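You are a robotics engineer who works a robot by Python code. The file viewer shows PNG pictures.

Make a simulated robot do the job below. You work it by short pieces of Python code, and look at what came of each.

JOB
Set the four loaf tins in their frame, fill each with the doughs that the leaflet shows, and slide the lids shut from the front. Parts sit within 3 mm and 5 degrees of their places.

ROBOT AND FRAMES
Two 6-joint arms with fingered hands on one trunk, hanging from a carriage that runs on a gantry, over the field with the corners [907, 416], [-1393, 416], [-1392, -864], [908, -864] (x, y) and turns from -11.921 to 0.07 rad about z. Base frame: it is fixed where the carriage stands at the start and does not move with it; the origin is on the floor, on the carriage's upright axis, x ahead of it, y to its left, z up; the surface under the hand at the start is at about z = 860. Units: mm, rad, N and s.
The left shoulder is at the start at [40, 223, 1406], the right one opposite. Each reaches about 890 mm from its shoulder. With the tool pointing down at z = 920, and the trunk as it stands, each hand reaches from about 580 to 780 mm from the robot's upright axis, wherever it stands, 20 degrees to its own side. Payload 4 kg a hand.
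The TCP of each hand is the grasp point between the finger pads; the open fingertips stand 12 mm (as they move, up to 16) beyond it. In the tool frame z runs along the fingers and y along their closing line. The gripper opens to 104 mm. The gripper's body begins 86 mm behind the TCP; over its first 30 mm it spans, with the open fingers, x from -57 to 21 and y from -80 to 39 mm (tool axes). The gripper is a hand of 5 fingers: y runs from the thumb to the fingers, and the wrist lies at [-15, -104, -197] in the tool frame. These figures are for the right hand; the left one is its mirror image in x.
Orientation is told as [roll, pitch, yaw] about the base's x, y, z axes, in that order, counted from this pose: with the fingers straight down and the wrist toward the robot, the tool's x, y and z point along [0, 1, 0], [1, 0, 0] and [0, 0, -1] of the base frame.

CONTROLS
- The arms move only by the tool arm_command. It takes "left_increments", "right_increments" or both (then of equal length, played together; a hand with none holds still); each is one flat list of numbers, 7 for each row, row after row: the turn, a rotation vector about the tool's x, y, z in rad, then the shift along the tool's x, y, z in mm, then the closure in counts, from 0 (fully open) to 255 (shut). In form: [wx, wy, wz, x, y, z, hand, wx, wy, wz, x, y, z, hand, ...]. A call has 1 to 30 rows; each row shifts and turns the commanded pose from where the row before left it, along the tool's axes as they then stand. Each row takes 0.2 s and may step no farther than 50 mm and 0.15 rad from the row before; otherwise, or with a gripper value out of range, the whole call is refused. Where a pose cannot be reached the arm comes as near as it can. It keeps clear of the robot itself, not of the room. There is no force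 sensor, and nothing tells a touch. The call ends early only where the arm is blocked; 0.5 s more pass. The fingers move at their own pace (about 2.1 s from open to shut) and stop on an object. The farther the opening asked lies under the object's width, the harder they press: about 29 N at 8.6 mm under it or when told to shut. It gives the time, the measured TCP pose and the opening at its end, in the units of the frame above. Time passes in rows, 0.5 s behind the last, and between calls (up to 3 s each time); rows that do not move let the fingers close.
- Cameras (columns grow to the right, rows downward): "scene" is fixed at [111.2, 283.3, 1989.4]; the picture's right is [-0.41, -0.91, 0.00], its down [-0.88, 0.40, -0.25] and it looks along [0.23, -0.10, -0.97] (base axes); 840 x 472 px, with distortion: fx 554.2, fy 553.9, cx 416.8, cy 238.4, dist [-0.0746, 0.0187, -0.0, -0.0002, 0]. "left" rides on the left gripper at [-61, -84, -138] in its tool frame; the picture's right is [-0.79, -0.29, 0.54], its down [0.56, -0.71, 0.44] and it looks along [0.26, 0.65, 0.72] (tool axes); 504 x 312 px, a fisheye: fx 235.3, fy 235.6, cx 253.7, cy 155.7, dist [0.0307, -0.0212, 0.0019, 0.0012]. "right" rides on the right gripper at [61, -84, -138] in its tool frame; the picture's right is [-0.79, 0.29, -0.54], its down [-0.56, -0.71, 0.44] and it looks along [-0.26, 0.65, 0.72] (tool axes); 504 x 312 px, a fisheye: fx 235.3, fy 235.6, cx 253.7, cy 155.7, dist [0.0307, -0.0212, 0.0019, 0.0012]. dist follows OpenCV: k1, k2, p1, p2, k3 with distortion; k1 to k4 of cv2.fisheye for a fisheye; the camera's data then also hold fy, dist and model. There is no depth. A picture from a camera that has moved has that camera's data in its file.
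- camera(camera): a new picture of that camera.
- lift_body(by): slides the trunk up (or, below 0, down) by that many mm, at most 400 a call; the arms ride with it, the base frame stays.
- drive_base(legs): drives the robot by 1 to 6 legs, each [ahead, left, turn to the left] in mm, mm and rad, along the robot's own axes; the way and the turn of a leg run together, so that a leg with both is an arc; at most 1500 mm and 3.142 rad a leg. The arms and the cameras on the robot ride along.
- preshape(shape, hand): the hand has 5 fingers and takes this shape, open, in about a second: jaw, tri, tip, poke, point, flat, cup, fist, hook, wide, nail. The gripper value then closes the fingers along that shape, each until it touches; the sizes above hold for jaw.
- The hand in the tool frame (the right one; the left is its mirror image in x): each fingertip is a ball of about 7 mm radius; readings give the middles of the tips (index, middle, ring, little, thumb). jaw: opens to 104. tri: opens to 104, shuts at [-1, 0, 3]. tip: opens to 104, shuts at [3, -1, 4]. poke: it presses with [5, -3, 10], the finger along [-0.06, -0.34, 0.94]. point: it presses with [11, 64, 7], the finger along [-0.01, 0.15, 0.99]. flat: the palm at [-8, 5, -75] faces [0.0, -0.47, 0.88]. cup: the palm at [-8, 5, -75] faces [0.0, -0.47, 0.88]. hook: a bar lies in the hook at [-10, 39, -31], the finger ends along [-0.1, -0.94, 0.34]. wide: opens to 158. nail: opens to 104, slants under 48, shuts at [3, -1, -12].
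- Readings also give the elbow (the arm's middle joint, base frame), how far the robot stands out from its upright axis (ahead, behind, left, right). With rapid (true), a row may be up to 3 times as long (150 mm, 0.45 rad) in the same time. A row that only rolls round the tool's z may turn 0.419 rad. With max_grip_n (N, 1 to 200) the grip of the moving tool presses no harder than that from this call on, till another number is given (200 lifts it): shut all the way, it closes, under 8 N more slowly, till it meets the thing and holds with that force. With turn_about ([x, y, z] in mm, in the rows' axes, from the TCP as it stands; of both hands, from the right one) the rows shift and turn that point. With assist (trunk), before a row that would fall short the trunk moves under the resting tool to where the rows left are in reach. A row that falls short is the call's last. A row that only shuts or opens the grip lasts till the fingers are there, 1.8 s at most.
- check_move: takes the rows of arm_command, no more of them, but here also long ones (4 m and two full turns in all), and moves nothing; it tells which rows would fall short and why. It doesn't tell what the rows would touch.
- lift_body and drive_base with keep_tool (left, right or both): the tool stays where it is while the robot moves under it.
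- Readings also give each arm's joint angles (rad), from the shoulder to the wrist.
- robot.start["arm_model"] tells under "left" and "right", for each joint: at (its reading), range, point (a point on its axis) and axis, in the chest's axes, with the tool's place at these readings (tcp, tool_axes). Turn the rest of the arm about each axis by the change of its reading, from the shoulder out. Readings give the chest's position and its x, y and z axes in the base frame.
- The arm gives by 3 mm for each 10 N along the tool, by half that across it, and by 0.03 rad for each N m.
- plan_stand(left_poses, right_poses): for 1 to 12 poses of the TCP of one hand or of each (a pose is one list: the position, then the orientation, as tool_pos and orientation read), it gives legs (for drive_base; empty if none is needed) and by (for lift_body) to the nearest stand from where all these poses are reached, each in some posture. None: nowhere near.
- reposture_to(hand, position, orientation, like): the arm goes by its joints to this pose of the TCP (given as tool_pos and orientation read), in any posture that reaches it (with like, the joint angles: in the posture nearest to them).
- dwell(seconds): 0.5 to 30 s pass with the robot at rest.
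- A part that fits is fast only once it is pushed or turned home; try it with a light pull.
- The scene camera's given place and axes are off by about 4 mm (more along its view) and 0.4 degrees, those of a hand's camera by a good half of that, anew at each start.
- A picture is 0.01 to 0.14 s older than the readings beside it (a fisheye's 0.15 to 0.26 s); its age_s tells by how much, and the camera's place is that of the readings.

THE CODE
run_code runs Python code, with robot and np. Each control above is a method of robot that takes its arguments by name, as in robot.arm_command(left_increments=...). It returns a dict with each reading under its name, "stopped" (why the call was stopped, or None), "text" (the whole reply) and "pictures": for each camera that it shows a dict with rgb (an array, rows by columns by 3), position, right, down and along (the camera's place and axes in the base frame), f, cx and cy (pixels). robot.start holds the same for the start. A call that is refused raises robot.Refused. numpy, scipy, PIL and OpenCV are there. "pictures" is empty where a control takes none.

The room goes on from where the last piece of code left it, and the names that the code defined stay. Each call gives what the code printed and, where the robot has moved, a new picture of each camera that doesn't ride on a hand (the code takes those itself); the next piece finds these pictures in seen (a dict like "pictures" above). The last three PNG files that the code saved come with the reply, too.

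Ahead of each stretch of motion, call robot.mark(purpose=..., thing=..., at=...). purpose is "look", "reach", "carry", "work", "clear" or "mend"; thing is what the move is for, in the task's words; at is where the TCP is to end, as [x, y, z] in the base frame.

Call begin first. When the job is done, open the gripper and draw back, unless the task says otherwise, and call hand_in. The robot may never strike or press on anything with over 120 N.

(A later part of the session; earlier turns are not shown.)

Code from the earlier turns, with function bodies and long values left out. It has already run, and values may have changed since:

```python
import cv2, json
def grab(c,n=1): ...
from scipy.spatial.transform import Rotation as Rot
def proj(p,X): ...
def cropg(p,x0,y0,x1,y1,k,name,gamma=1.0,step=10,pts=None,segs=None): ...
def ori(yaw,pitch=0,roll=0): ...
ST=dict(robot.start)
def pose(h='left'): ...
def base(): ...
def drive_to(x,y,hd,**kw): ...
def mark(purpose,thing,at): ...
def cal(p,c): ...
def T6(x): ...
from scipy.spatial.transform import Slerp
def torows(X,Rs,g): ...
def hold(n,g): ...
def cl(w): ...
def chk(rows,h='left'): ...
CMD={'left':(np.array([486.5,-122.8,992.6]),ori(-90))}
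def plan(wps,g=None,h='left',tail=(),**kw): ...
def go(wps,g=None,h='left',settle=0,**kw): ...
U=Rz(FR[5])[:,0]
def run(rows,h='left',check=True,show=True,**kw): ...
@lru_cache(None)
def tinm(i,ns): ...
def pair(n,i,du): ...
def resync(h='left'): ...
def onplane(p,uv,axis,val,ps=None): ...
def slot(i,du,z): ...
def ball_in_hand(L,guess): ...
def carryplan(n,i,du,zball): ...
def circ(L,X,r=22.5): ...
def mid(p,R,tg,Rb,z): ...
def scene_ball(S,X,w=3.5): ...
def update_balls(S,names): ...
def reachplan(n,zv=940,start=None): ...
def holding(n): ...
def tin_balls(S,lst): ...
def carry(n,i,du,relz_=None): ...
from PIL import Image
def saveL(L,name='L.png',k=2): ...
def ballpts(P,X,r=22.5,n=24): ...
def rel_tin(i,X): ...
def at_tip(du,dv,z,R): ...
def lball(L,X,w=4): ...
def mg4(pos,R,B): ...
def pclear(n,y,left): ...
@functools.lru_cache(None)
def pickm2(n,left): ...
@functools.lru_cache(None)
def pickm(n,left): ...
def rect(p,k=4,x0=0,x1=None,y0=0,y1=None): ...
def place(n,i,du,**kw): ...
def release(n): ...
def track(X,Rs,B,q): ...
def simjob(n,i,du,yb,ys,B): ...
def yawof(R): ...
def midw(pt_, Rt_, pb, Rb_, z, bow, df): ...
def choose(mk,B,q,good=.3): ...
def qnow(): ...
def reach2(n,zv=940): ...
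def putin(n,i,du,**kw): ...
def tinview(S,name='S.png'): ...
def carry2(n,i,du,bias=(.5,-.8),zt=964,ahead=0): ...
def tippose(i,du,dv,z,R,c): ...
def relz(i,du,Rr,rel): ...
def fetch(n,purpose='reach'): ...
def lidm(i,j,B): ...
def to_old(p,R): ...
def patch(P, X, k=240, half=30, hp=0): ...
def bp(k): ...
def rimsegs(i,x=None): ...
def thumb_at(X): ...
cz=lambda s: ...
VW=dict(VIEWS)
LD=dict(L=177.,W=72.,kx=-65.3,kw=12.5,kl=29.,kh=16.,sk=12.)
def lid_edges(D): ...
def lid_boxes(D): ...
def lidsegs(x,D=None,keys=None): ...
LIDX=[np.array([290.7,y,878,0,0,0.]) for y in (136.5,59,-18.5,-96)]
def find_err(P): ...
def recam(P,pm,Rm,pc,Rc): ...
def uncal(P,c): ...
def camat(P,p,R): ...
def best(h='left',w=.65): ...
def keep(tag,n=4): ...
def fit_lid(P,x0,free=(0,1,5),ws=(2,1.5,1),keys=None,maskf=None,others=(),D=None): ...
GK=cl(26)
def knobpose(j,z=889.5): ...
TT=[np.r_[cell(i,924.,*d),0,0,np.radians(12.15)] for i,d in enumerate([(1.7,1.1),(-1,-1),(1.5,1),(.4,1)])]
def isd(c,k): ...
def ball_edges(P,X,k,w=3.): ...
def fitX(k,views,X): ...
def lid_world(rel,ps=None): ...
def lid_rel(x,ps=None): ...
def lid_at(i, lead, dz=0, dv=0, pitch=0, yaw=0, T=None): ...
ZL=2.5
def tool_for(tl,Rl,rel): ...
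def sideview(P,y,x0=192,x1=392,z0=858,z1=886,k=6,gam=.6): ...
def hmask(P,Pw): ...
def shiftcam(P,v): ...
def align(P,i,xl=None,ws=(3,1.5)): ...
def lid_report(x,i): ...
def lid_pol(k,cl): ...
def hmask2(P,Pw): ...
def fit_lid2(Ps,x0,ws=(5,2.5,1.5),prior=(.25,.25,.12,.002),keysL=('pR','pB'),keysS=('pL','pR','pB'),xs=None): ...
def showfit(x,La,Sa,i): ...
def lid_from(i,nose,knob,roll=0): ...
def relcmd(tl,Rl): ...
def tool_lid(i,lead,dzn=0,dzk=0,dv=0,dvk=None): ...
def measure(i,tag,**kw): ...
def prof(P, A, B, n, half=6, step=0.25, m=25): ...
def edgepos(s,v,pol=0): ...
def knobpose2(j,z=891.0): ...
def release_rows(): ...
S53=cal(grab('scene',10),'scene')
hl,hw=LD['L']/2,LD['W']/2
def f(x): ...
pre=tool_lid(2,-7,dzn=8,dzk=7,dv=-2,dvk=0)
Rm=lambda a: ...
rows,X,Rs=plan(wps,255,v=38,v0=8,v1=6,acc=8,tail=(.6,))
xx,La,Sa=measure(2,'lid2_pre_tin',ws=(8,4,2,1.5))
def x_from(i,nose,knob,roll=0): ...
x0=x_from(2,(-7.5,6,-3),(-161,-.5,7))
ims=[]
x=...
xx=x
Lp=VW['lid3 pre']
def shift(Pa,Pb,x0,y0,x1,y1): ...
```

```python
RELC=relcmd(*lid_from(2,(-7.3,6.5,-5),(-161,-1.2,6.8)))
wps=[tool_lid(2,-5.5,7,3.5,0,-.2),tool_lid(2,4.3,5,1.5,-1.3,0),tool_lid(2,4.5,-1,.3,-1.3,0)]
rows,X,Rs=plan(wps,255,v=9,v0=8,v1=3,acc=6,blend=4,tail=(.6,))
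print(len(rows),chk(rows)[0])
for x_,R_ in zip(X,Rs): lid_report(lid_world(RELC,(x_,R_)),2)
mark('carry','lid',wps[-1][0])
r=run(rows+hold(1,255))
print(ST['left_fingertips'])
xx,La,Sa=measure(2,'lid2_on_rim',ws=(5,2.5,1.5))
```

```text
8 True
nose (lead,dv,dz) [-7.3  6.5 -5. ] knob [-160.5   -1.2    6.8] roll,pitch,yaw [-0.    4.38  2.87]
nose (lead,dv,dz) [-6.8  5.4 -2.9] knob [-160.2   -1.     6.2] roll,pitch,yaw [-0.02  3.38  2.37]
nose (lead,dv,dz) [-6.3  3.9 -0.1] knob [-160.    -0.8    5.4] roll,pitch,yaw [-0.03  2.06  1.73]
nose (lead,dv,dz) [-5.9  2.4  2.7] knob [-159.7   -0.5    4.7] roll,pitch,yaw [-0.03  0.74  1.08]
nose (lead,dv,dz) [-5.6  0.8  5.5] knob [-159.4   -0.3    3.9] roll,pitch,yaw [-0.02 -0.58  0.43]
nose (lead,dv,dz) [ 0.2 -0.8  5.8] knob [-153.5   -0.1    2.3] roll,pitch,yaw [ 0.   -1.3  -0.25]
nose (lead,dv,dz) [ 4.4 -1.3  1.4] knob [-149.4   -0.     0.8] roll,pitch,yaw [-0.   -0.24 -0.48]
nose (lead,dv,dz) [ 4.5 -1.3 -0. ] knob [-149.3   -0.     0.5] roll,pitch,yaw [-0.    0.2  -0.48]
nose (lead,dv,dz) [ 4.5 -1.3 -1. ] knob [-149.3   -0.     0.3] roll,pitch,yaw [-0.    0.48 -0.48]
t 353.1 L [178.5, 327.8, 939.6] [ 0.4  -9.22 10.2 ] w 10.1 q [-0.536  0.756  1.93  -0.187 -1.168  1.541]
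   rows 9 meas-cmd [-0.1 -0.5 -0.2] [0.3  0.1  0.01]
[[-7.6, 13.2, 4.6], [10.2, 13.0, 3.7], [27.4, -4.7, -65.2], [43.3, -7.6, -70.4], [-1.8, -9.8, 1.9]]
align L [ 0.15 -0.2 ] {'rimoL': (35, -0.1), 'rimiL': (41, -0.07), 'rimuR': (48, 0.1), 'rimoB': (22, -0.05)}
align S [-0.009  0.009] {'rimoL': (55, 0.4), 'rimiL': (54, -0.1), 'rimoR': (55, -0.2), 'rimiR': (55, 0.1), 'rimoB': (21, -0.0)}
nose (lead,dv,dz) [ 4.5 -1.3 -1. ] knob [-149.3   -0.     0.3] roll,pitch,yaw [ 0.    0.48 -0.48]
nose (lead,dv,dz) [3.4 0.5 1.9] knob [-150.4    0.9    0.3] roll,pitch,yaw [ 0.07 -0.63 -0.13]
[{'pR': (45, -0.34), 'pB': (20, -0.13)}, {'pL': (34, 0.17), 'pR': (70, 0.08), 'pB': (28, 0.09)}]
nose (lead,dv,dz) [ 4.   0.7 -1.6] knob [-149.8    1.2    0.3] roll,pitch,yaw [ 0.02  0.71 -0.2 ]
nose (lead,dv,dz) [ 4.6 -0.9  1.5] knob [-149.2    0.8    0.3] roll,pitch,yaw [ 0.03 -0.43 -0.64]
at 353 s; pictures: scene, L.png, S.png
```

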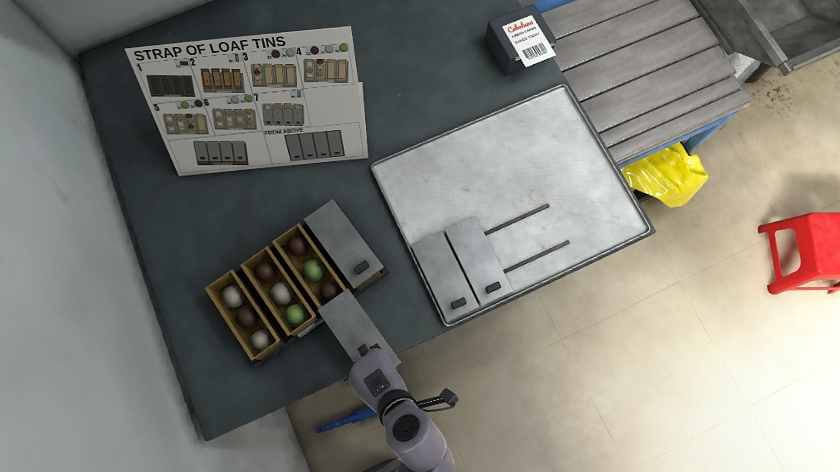

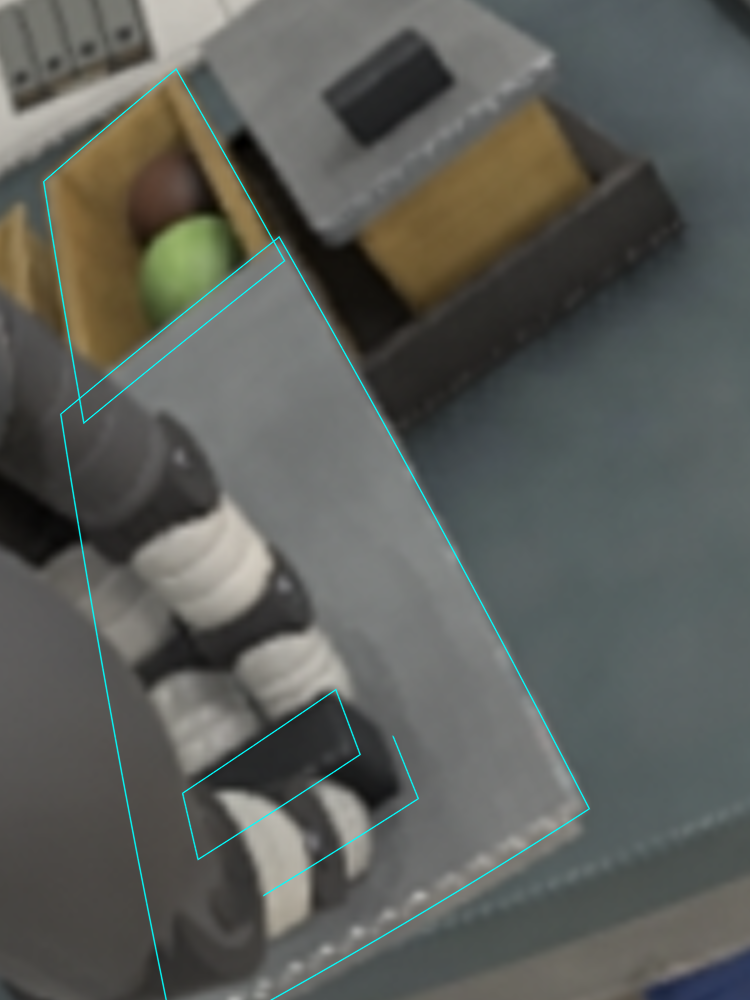

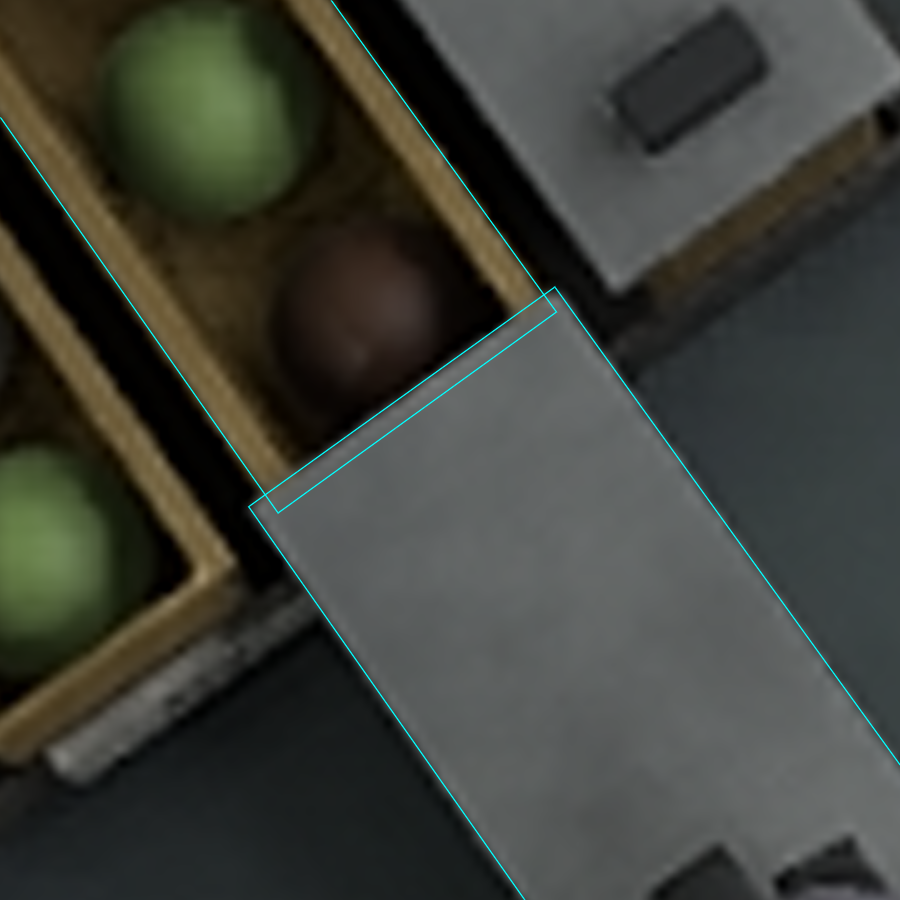

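```python
def inhand(tag,rel,ws=(3,1.5)):
    P=VW[tag]; pc,Rc=CMD['left']; Q=camat(P,pc,Rc); x0=lid_world(rel,(pc,Rc))
    x,info=fit_lid2([Q],x0,prior=(.1,.5,.1,.002),ws=ws)
    t0,R0=T6(x0); t,R=T6(x); return (R0.T@(t+R@[hl,0,0]-t0)-[hl,0,0]).round(2),info
for t in ('lid2_pre_tin','lid2_on_rim'): print(t,inhand(t,RELC))
ims=[]
for t in ('lid2_pre_tin','lid2_on_rim'):
    cropg(VW[t],215,75,285,135,10,'tmp.png',step=10); ims.append(np.array(Image.open('tmp.png')))
Image.fromarray(np.hstack(ims)).save('tmp.png')
```

```text
lid2_pre_tin (array([0.19, 0.33, 1.18]), [{'pR': (45, 0.02), 'pB': (21, 0.0)}])
lid2_on_rim (array([0.18, 0.29, 1.18]), [{'pR': (45, 0.01), 'pB': (21, -0.05)}])
at 353 s; pictures: tmp.png
```

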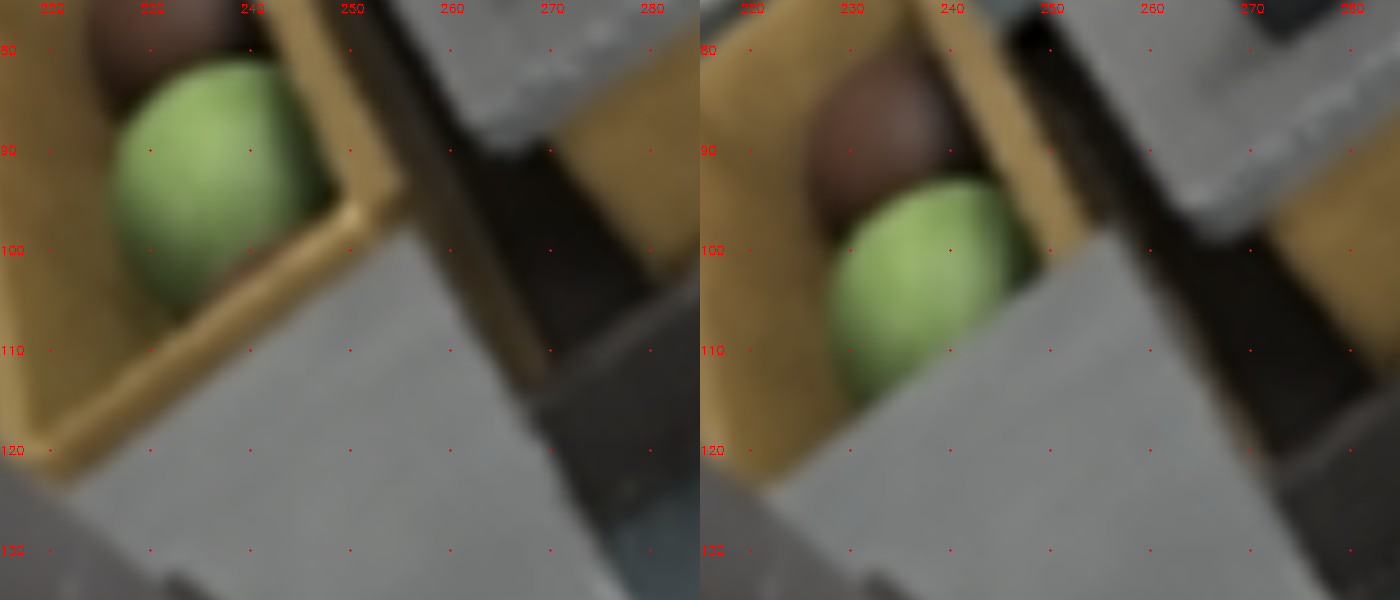

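```python
RELC=relcmd(*lid_from(2,(3.7,.5,.9),(-150.1,.9,.3)))
P_=[CMD['left'],tool_lid(2,5,-.8,.1,0,.3),tool_lid(2,7.5,-.8,.1,0,.2),tool_lid(2,10,-.8,.1,0,.1),tool_lid(2,13,-.7,.1,0,0),tool_lid(2,16,-.6,.1,0,0)]
rows=torows(np.array([p for p,_ in P_]),np.array([R for _,R in P_]),255)
mark('work','lid',tool_lid(2,176)[0])
r=run(rows+hold(1,255))
print(ST['left_fingertips'])
xx,La,Sa=measure(2,'lid2_engage',ws=(4,2.5,1.5)); print(inhand('lid2_on_rim',RELC),inhand('lid2_engage',RELC))
```

```text
t 354.5 L [191.7, 330.5, 938.7] [-0.11 -8.82 10.37] w 10.1 q [-0.52   0.782  1.902 -0.152 -1.145  1.545]
   rows 6 meas-cmd [ 0.8  0.4 -0.9] [-0.17 -0.07 -0.05]
[[-7.6, 13.2, 4.6], [9.6, 11.6, 3.2], [27.4, -4.7, -65.2], [43.3, -7.6, -70.4], [-0.6, -9.9, 2.0]]
align L [0.07 0.03] {'rimoL': (27, -0.42), 'rimiL': (38, -0.22), 'rimuR': (44, 0.19), 'rimoB': (22, -0.17), 'rimiB': (2, 1.43)}
align S [-0.01   0.009] {'rimoL': (51, 0.5), 'rimiL': (51, -0.1), 'rimoR': (51, -0.2), 'rimiR': (51, 0.1), 'rimoB': (22, 0.01)}
nose (lead,dv,dz) [16.  -0.  -0.6] knob [-137.8   -0.     0.1] roll,pitch,yaw [0.   0.26 0.  ]
nose (lead,dv,dz) [15.5 -0.9  0.9] knob [-138.3   -0.1    0. ] roll,pitch,yaw [ 0.08 -0.3  -0.3 ]
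[{'pR': (43, -0.34), 'pB': (21, -0.09)}, {'pL': (34, 0.17), 'pR': (70, 0.08), 'pB': (28, 0.01)}]
nose (lead,dv,dz) [15.7 -0.9 -0.3] knob [-138.1    0.5    0.1] roll,pitch,yaw [ 0.01  0.16 -0.5 ]
nose (lead,dv,dz) [16.  -2.6  0.7] knob [-137.7   -0.2    0.1] roll,pitch,yaw [ 0.03 -0.23 -0.92]
(array([-0.06, -1.64, -0.17]), [{'pR': (45, 0.0), 'pB': (21, 0.0)}]) (array([ 0.04, -2.29,  1.18]), [{'pR': (45, 0.0), 'pB': (22, 0.05)}])
at 354 s; pictures: scene, L.png, S.png
```

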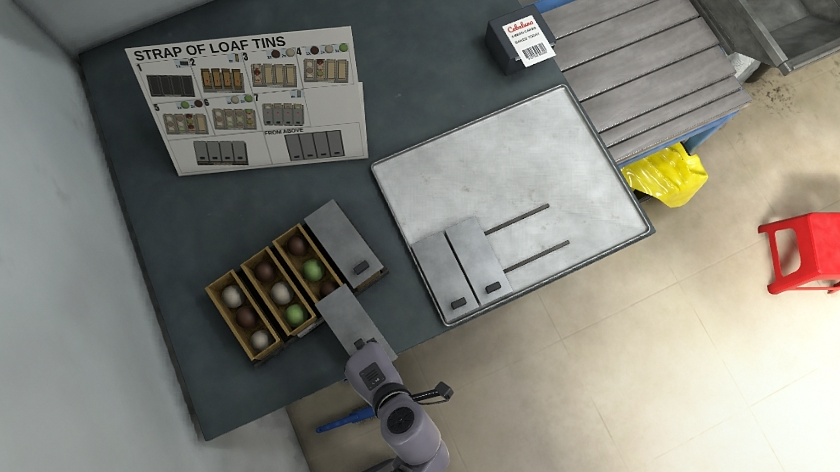

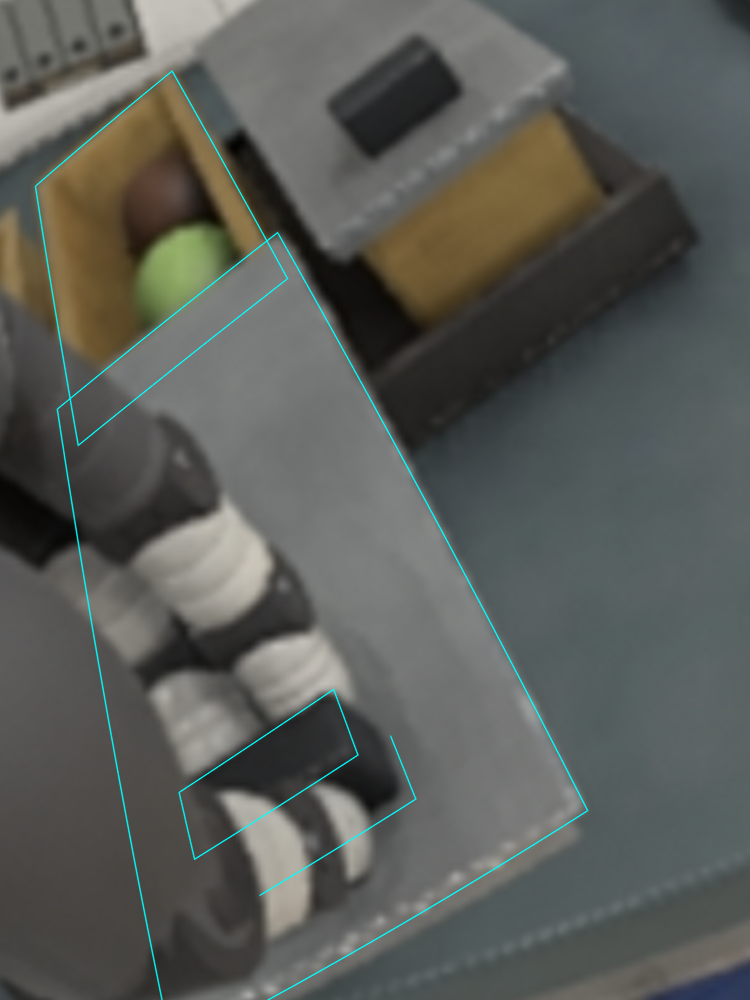

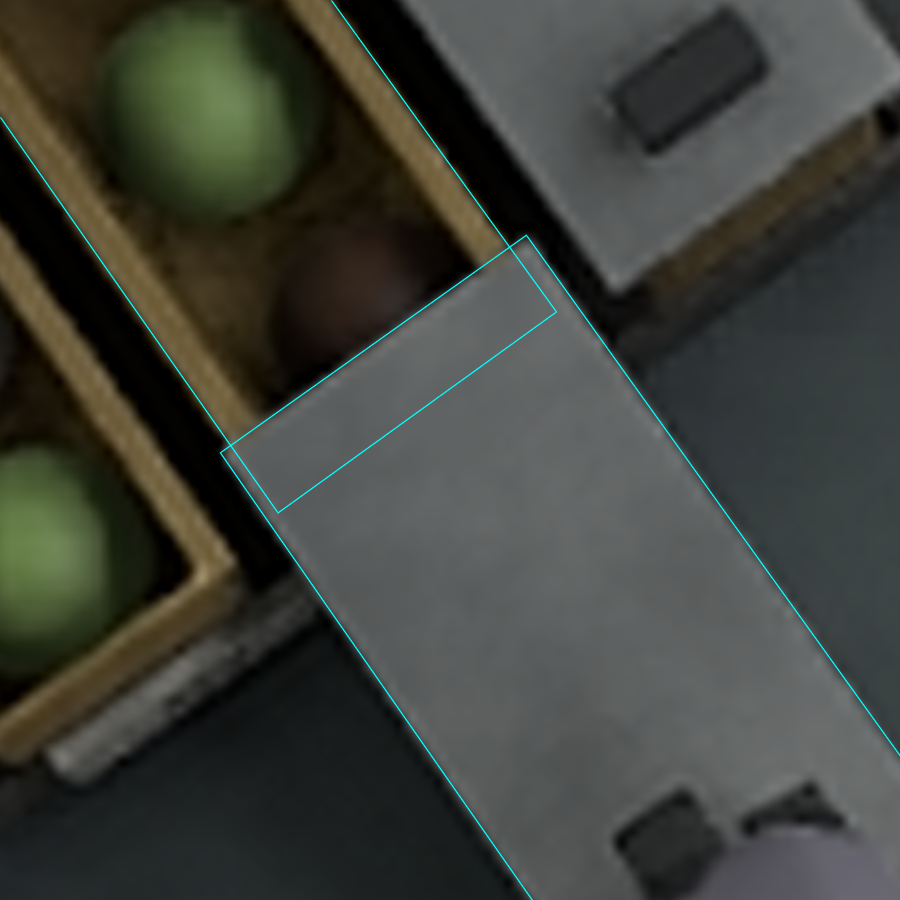

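```python
wps=[tool_lid(2,60,-.2,.1,.3,0),tool_lid(2,174,0,.1,.2,0)]
rows,X,Rs=plan(wps,255,v=20,v0=8,v1=5,acc=5)
P_=[wps[-1],tool_lid(2,176,0,.1,.2,0),tool_lid(2,177.2,0,.1,.2,0)]
rows+=torows(np.array([p for p,_ in P_]),np.array([R for _,R in P_]),255)
print(len(rows),chk(rows)[0])
mark('work','lid',P_[-1][0])
r=run(rows+hold(1,255))
print(ST['left_fingertips'])
L=keep('lid2_home',4); S57=cal(grab('scene',10),'scene')
def nose(P,i):
    t,R=T6(TT[i]); s,v=prof(P,t+R@[88.5,-28,ZL],t+R@[88.5,28,ZL],R[:,0]); return edgepos(s,v)
print('nose vs nominal',[nose(S57,i) for i in (2,3)],'lid3 before',nose(S53,3))
saveL(L); cropg(S57,255,190,395,330,7,'S.png',gamma=.8,step=0)
```

```text
13 True
t 357.3 L [347.0, 362.1, 940.0] [-0.29 -8.54 10.43] w 10.1 q [-0.105  0.827  1.368  0.098 -0.892  1.206]
   rows 14 meas-cmd [-1.5 -1.9  0.4] [-0.44  0.4  -0.09]
[[-7.2, 12.0, 3.8], [10.2, 12.6, 3.2], [27.4, -4.7, -65.2], [43.3, -7.6, -70.4], [0.5, -10.5, 1.7]]
nose vs nominal [-1.19, -0.27] lid3 before -0.28
at 357 s; pictures: scene, L.png, S.png
```

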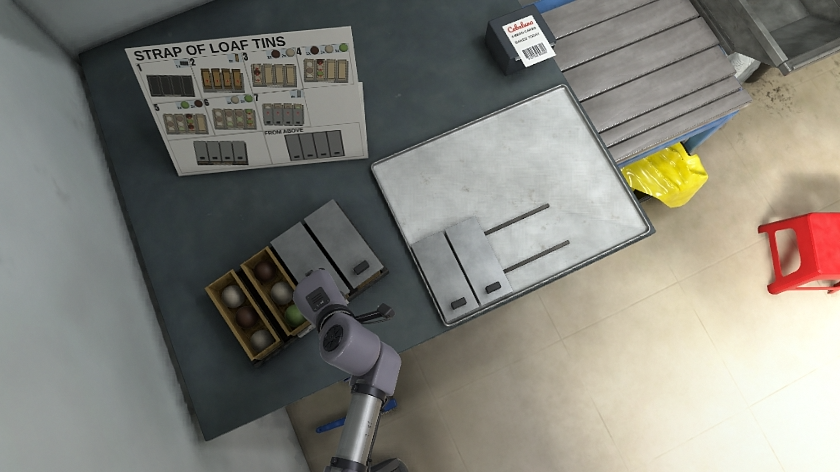

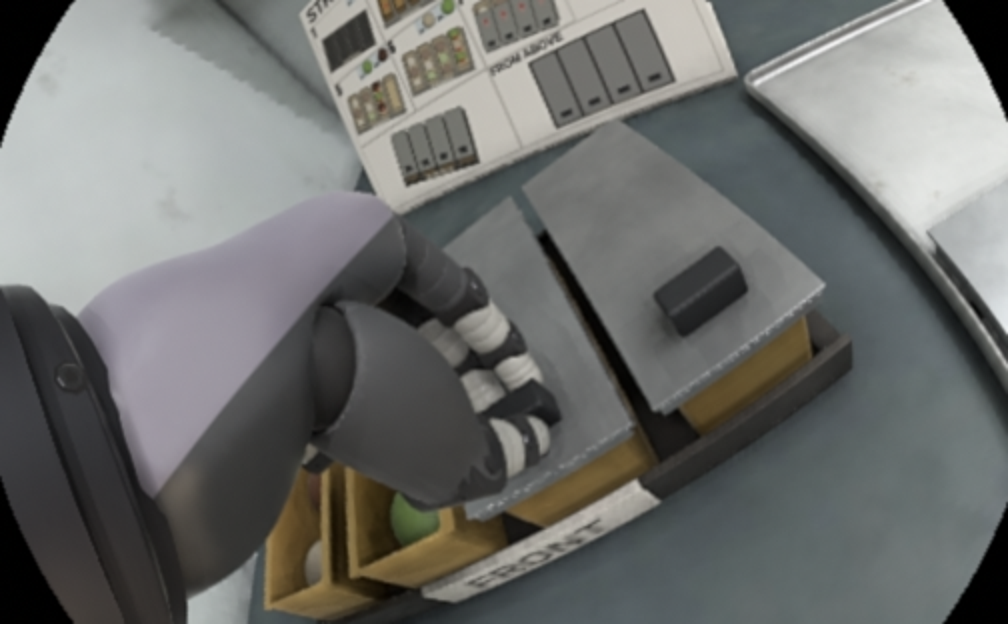

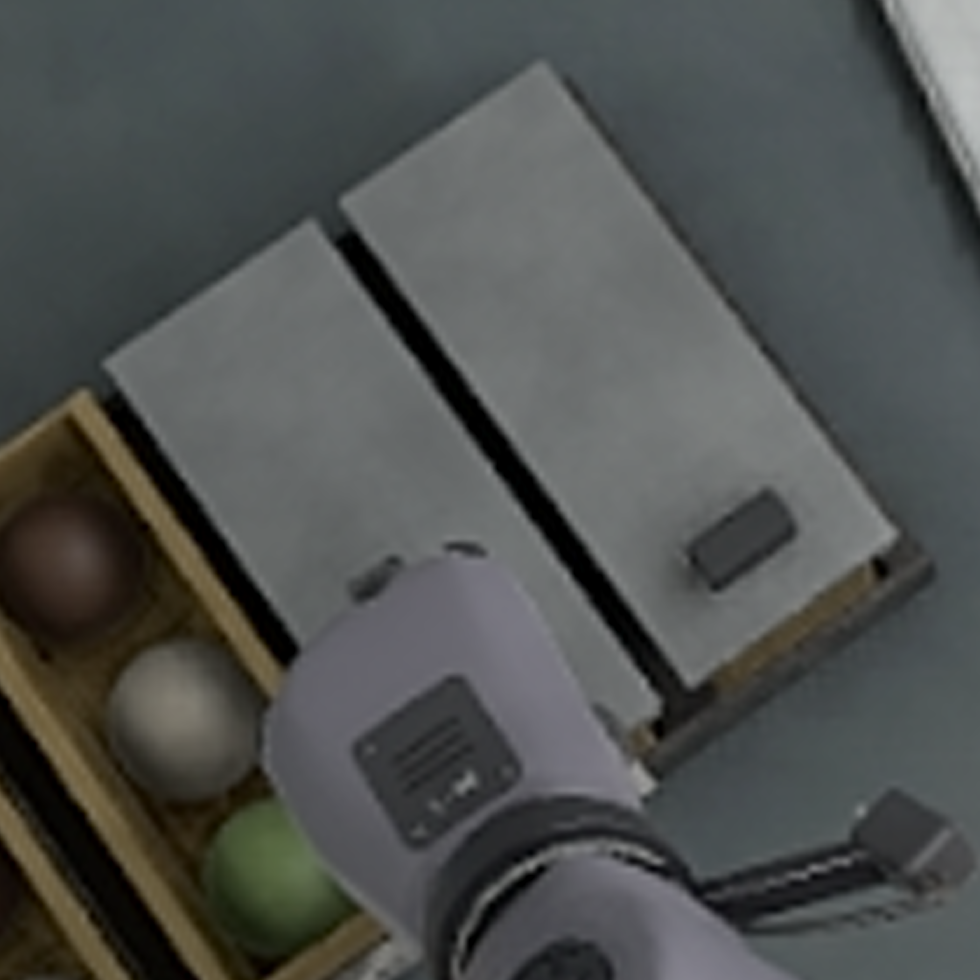

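```python
BD=[-510,210,-.66,1405.6]
print(base())
def tl_(i,l,pit): 
    p,R=tool_lid(i,l); return p,ori(12.15-1.5,pit)
for B in (base(),BD,[-500,230,-.68,1405.6],[-520,240,-.68,1405.6]):
    print(B)
    for nm,ps in (('k1',[knobpose(1,892),knobpose(1,950)]),('k0',[knobpose(0,892),knobpose(0,950)]),('t1',[tl_(1,l,p) for l in (-8,177) for p in (-4,-10)]),('t0',[tl_(0,l,p) for l in (-8,177) for p in (-4,-10)])):
        print('  ',nm,[round(float(mg4(p[None],R,[B])[0]),2) for p,R in ps])
print(ST['left_elbow'],[k for k in ST if 'stand' in k or 'out' in k])
```

```text
[-446.6, 199.8, -0.816, 1406.3]
[-446.6, 199.8, -0.816, 1406.3]
   k1 [0.61, 0.62]
   k0 [0.9, 0.96]
   t1 [-0.24, 0.12, 0.54, 0.56]
   t0 [-0.39, -0.41, 0.19, 0.23]
[-510, 210, -0.66, 1405.6]
   k1 [0.42, 0.41]
   k0 [0.64, 0.65]
   t1 [0.78, 0.83, 0.61, 0.58]
   t0 [0.35, 0.43, 0.58, 0.5]
[-500, 230, -0.68, 1405.6]
   k1 [0.39, 0.37]
   k0 [0.6, 0.61]
   t1 [0.77, 0.83, 0.72, 0.63]
   t0 [0.34, 0.44, 0.64, 0.54]
[-520, 240, -0.68, 1405.6]
   k1 [0.2, 0.39]
   k0 [0.59, 0.62]
   t1 [0.85, 0.9, 0.56, 0.59]
   t0 [0.5, 0.56, 0.6, 0.52]
[-67.9, 490.1, 1170.1] ['stands out', "left joints allow a turn about the tool's z of"]
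at 357 s; pictures: none, as the robot has not moved
```

```python
for j in range(2):
    x,info=fit_lid(S57,LIDX[j],keys=('pL','pR','pB','pF')); print(j,x.round(3),info)
    x5,_=fit_lid(S53,LIDX[j],keys=('pL','pR','pB','pF'),maskf=hmask); print('  was',x5.round(3))
def release_rows():
    pc,Rc=CMD['left']; d=Rc.T@np.array([0,0,1.])
    return [[0.,0.,0.]+list(map(float,d*.8-Rc.T@U*1.0))+[cl(19)],[0.,0.,0.]+list(map(float,d*3.0))+[GK]]
def grip_rows(kp,kR):
    X=np.array([kp+[0,0,z] for z in (11,4.5,2,0)]); return torows(X,np.array([kR]*4),[cl(22),cl(17),cl(17)])+hold(2,255)
```

```text
0 [291.093 138.048 878.      0.      0.      0.002] {'pL': (58, 0.1), 'pR': (59, -0.1), 'pB': (24, -0.32), 'pF': (24, 0.08)}
  was [290.89  138.075 878.      0.      0.      0.002]
1 [290.73   60.218 878.      0.      0.     -0.005] {'pL': (59, -0.01), 'pR': (52, 0.09), 'pB': (18, 0.49), 'pF': (24, -0.01)}
  was [291.717  59.903 878.      0.      0.      0.   ]
at 357 s; pictures: none, as the robot has not moved
```

```python
LIDX[1]=np.array([290.7,60.2,878,0,0,-.005])
kp,kR=knobpose(1,891.2); kp=kp+[-.4,0,0]
mark('clear','lid',CMD['left'][0]+[0,0,25])
r=run(release_rows())
pc,Rc=CMD['left']
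wps=[(pc+[0,0,26],Rc),(np.r_[pc[:2]*.55+kp[:2]*.45,972],Slerp([0,1],Rot.from_matrix([Rc,kR]))(.45).as_matrix()),(kp+[0,0,50],kR),(kp+[0,0,11],kR)]
rows,X,Rs=plan(wps,GK,v0=10,v1=9)
rows+=grip_rows(kp,kR)
print(chk(rows)[0],len(rows)); m,Q=track(X,Rs,base(),qnow()); print(m.min(0).round(2)); print(X.round(0))
mark('reach','lid',kp)
r=run(rows)
print(ST['left_fingertips'])
L=keep('lid1_grip',5); S58=cal(grab('scene',10),'scene')
x2,info=fit_lid2([L,S58],LIDX[1]+[1.5,0,1,0,0,0],prior=(2,2,2,.03),ws=(6,3,1.5),keysL=('pR','pB')); print(x2[:3].round(1),np.degrees(x2[3:]).round(1),info)
print('nose vs nominal',[nose(S58,i) for i in (2,3)])
cropg(L,150,30,400,280,4,'L.png',step=0,segs=lidsegs(x2,keys=('p','kt')))
cropg(S58,400,195,540,330,7,'S.png',step=0,segs=lidsegs(x2,keys=('p',)))
```

```text
t 358.2 L [348.2, 363.4, 942.3] [-0.11 -8.77 10.26] w 17.2 q [-0.108  0.831  1.372  0.094 -0.894  1.21 ]
   rows 2 meas-cmd [ 0.7 -0.4 -1.1] [-0.23  0.21 -0.24]
True 17
[9.   0.61 1.01 0.76 0.98]
[[347. 364. 943.]
 [347. 363. 953.]
 [343. 352. 968.]
 [331. 323. 970.]
 [316. 286. 971.]
 [300. 245. 971.]
 [283. 205. 968.]
 [267. 165. 961.]
 [251. 125. 953.]
 [236.  88. 946.]
 [227.  65. 930.]
 [225.  60. 912.]
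 [225.  60. 902.]]
t 362.4 L [225.7, 58.6, 891.7] [-0.17 -4.98 -0.29] w 12.9 q [ 0.262  0.094  1.283 -0.482 -1.056  0.949]
   rows 17 meas-cmd [ 1.  -1.1  0.5] [-0.17  0.02 -0.01]
[[-6.6, 12.8, 2.7], [9.6, 13.9, 2.6], [26.3, -6.3, -63.5], [41.7, -9.1, -67.9], [-0.1, -10.3, 1.8]]
[291.1  60.6 877.3] [ 3.1  2.  -0.6] [{'pR': (29, 0.07), 'pB': (5, -0.02)}, {'pL': (29, -0.1), 'pR': (29, 0.25), 'pB': (28, 0.07)}]
nose vs nominal [-1.25, -0.27]
at 362 s; pictures: scene, L.png, S.png
```

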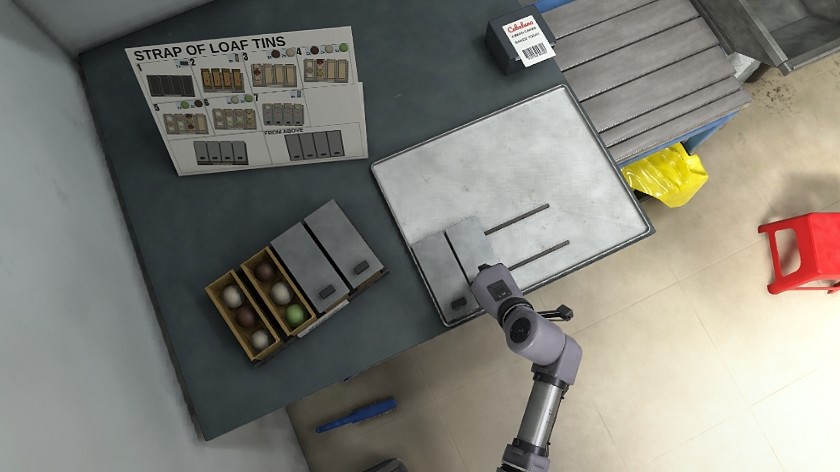

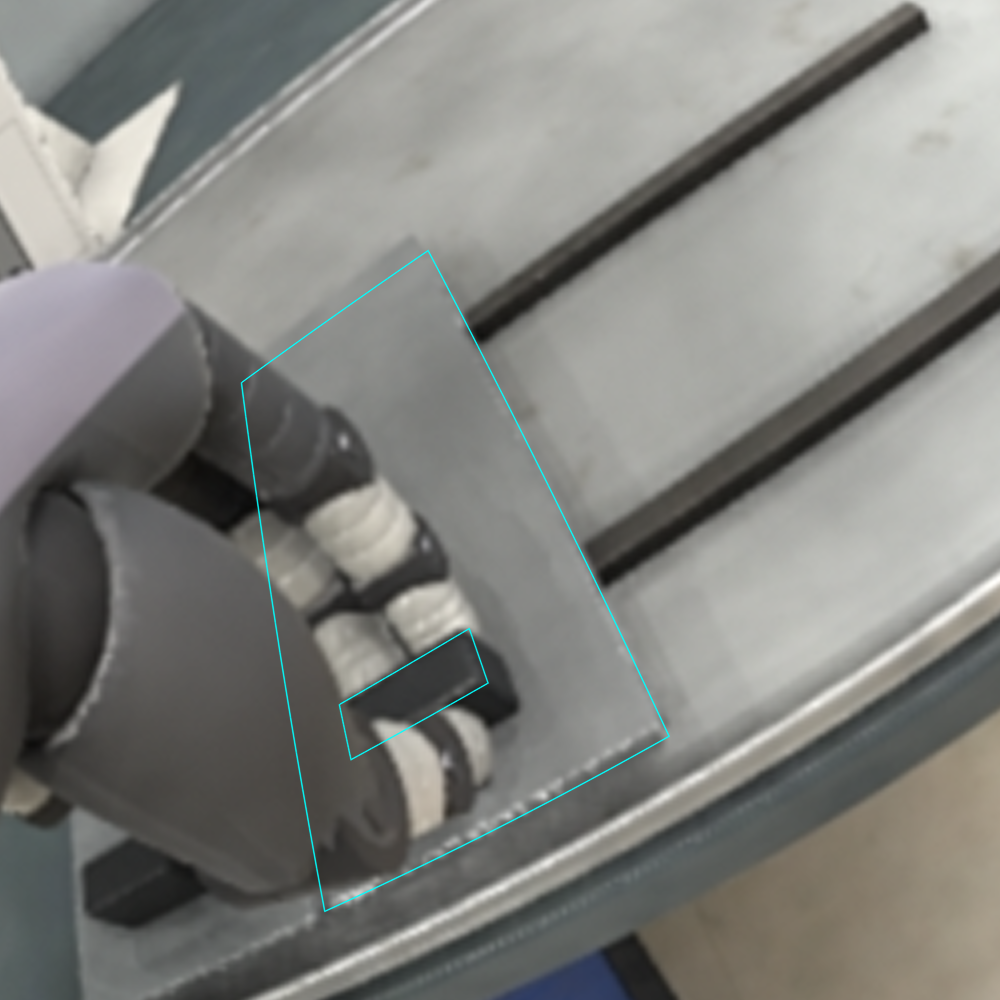

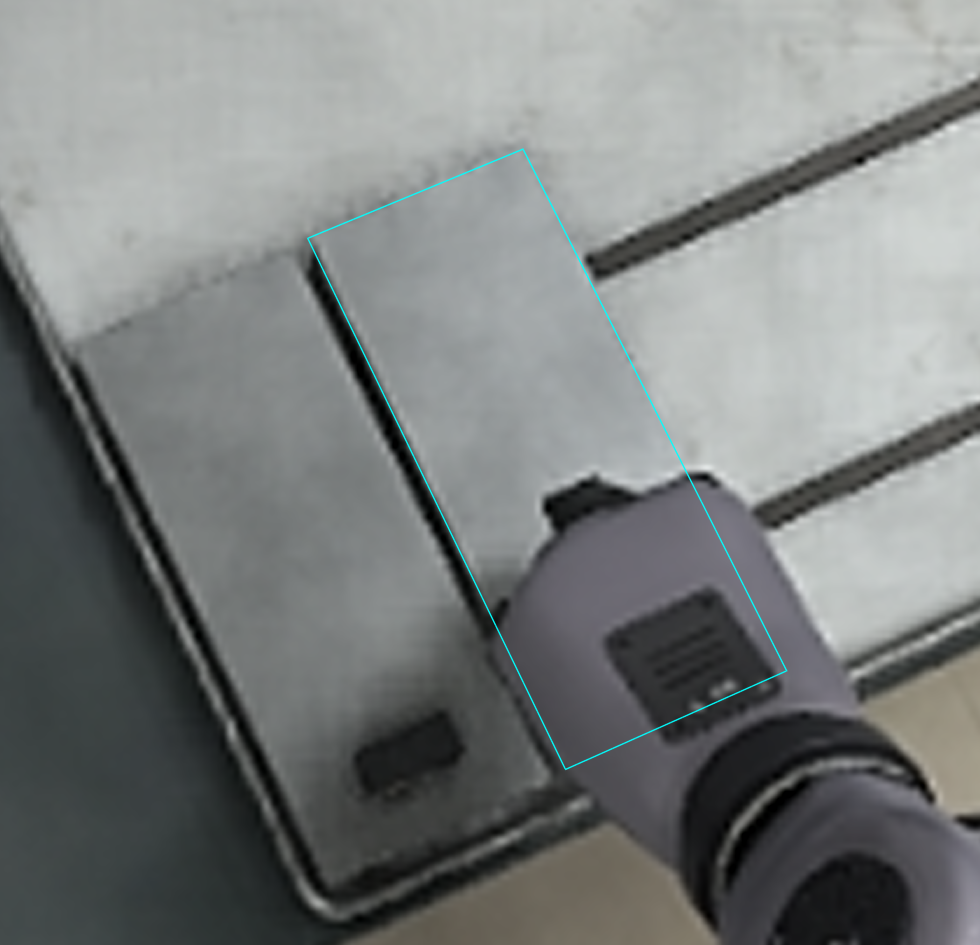

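```python
xs,info=fit_lid(S58,LIDX[1]+[1,0,.7,0,0,0],keys=('pL','pR','pB'),maskf=hmask); print(xs[:3].round(1),np.degrees(xs[3:]).round(1),info)
RELC=relcmd(*T6(xs)); print(RELC)
pc,Rc=CMD['left']; tgt=tool_lid(1,-8,10,8)[0]
mark('carry','lid',tgt)
r=go([(pc+[0,0,72],Rc)],255,v=30,v0=8,v1=14,acc=9)
r=drive_to(-510,210,-.66); resync(); print(base(),CMD['left'][0].round(1),ST['left_fingertips'],r['text'][:300])
L=keep('lid1_lifted',5); S59=cal(grab('scene',10),'scene')
x0=lid_world(RELC,CMD['left'])
print(inhand('lid1_lifted',RELC,ws=(8,4,2,1.5)))
cropg(L,150,30,400,280,4,'L.png',step=0,segs=lidsegs(x0,keys=('p','kt')))
c=proj(S59,x0[:3]); cropg(S59,int(c[0])-70,int(c[1])-70,int(c[0])+70,int(c[1])+70,7,'S.png',step=0,segs=lidsegs(x0,keys=('p',)))
```

```text
[292.7  60.4 878.7] [ 0.   0.  -0.6] {'pL': (25, 0.11), 'pR': (20, -0.09), 'pB': (17, -0.05)}
(array([ 1.005, 66.684, 18.382]), array([[-0.005,  1.   ,  0.   ],
       [ 0.996,  0.005,  0.087],
       [ 0.087,  0.   , -0.996]]))
t 363.9 L [222.9, 59.6, 963.3] [-0.11 -4.81 -0.34] w 12.5 q [ 0.281  0.106  1.499 -0.421 -1.267  0.834]
   rows 5 meas-cmd [-1.8 -0.1  0.1] [-0.11  0.19 -0.07]
t 365.2 L [174.3, 175.6, 962.2] [ 0.11 -4.93  8.54] w 12.4 q [ 0.284  0.106  1.492 -0.428 -1.265  0.833]
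[-512.3, 207.5, -0.664, 1406.0] [175.  176.2 962.9] [[-7.2, 13.5, 3.7], [9.6, 13.9, 2.6], [26.7, -3.6, -66.5], [43.2, -7.4, -70.5], [-1.0, -10.0, 0.8]] clock: 365.2
left_tool_pos: [174.3, 175.6, 962.2]
left_orientation: [0.002, -0.086, 0.149]
left_gripper_width: 12.4
left_shape: tri
left_fingertips: [[-7.2, 13.5, 3.7], [9.6, 13.9, 2.6], [26.7, -3.6, -66.5], [43.2, -7.4, -70.5], [-1.0, -10.0, 0.8]]
left_joint angles: [0.284, 0.106, 0.0, 1.492, -0.42
(array([-0.62,  4.64, -6.07]), [{'pR': (38, -0.01), 'pB': (21, 0.01)}])
at 365 s; pictures: scene, L.png, S.png
```

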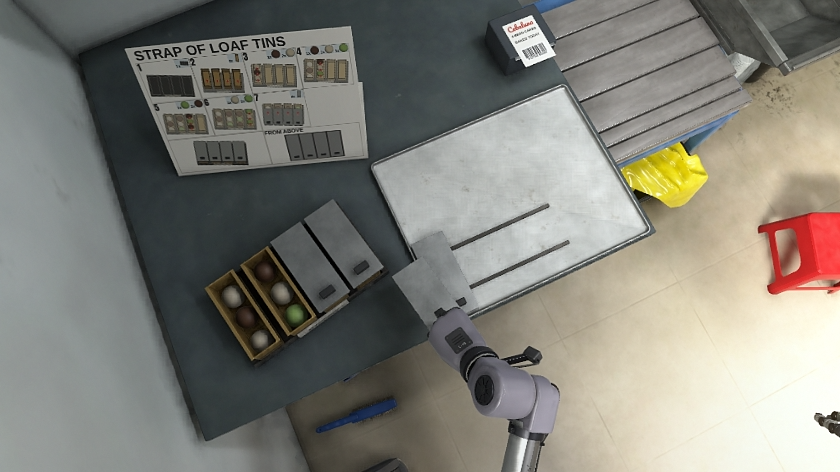

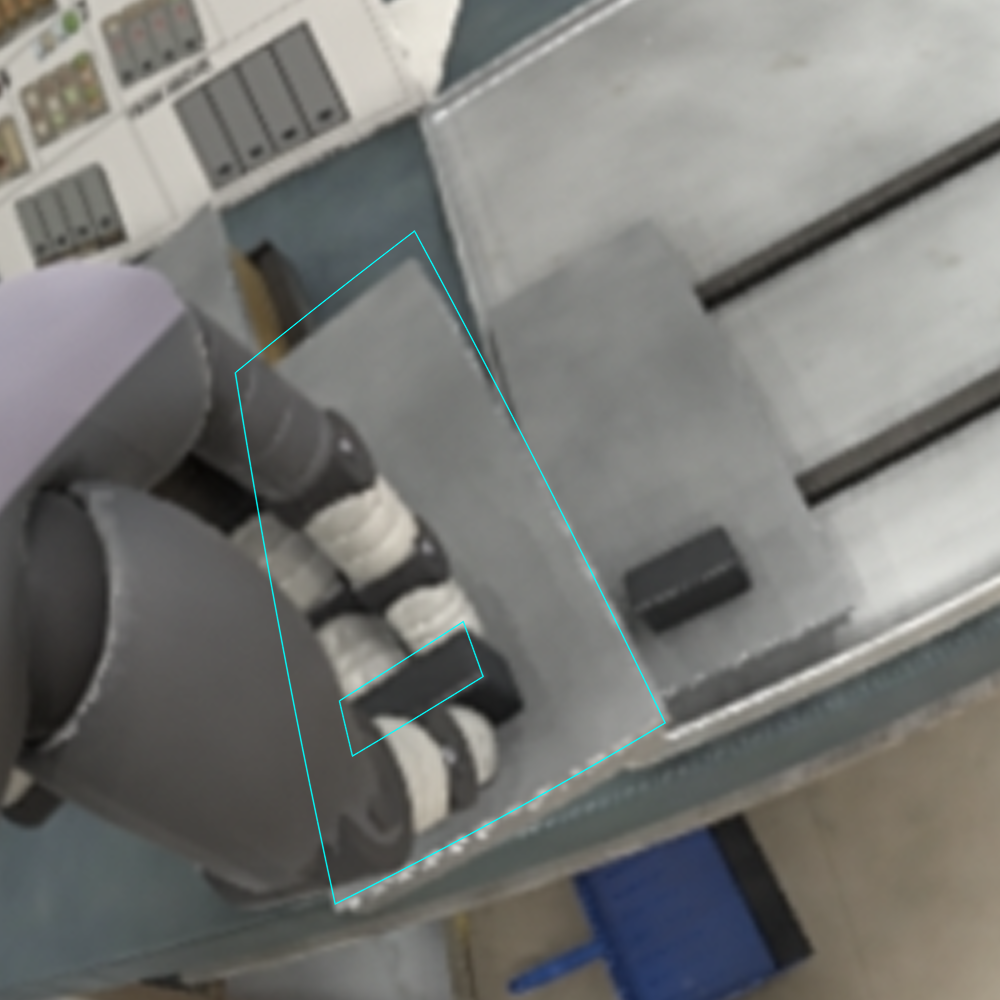

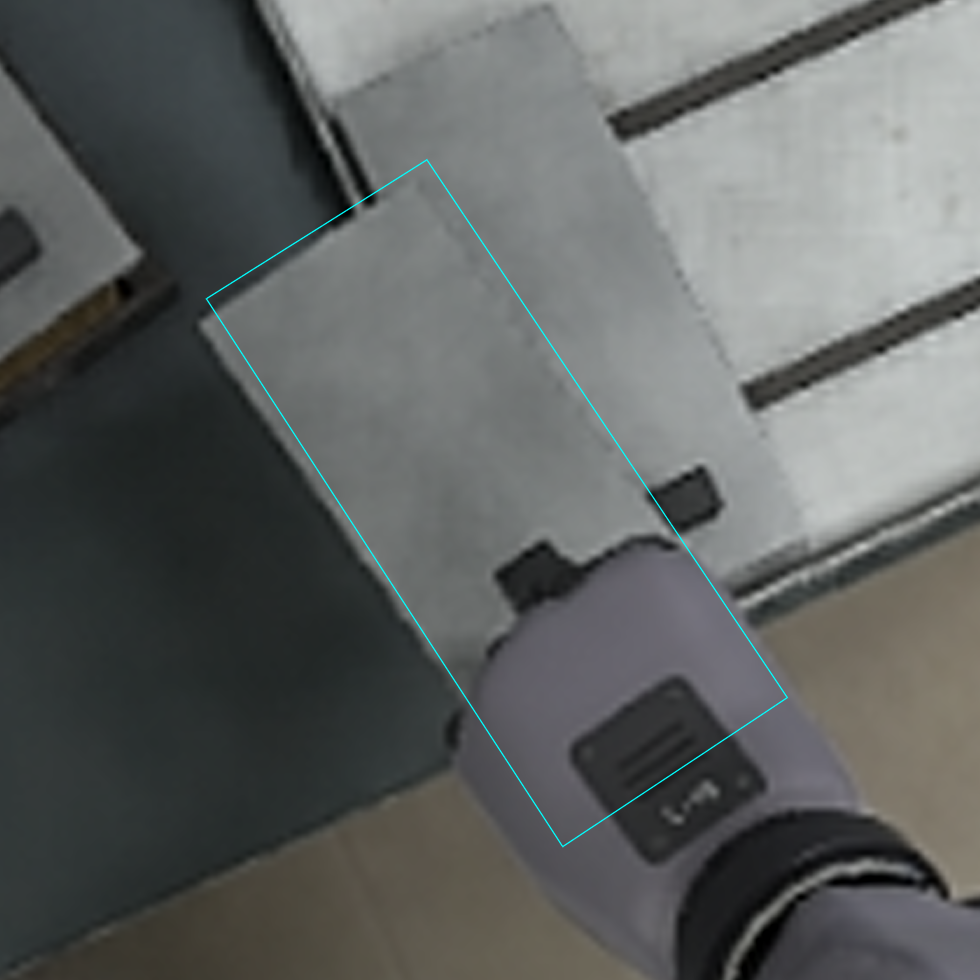

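```python
t0,R0=T6(x0); kn=t0+R0@[LD['kx'],0,0]; Rg=R0@Rot.from_euler('yz',[7/153.8,5.5/153.8]).as_matrix(); xg=np.r_[kn-Rg@[LD['kx'],0,0],Rot.from_matrix(Rg).as_euler('xyz')]
def rep(x):
    t,R=T6(x); print('nose',(R0.T@(t+R@[hl,0,0]-t0)-[hl,0,0]).round(1),'knob',(R0.T@(t+R@[LD['kx'],0,0]-kn)).round(1))
for Ps,pr in (([L,S59],(.5,.5,.12,.002)),([L,S59],(3,3,.12,.002)),([L],(.2,.5,.12,.002))):
    x,info=fit_lid2(Ps,xg,prior=pr,ws=(5,2.5,1.5),keysS=('pL','pB')); rep(x); print(info)
x,info=fit_lid(S59,xg,keys=('pL','pB'),ws=(4,2,1),maskf=hmask); rep(x); print(info)
print(np.round(pose()[0]-CMD['left'][0],1))
La,v,info=align(L,3,None); print(np.degrees(v),info)
cropg(L,150,10,400,260,4,'L.png',step=0,segs=lidsegs(LIDX[0],keys=('p','kt'))+lidsegs(x_from(3,(175,0,0),(21.2,0,0)),keys=('p',)))
```

```text
nose [-1.9  5.4 -5.9] knob [-1.6 -0.9 -0. ]
[{'pR': (40, -0.12), 'pB': (21, -0.1)}, {'pL': (33, 0.06), 'pB': (28, 0.11)}]
nose [-2.2  5.4 -5.7] knob [-1.9 -1.  -0. ]
[{'pR': (40, -0.1), 'pB': (21, -0.0)}, {'pL': (32, 0.07), 'pB': (28, 0.0)}]
nose [-0.3  4.6 -6.7] knob [-0.1 -0.8 -0. ]
[{'pR': (40, -0.01), 'pB': (21, -0.01)}]
nose [-2.   5.3 -7. ] knob [-1.7 -0.1 -0. ]
{'pL': (27, -0.0), 'pB': (24, -0.0)}
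[-0.7 -0.6 -0.7]
[0. 0.] {}
at 365 s; pictures: L.png
```

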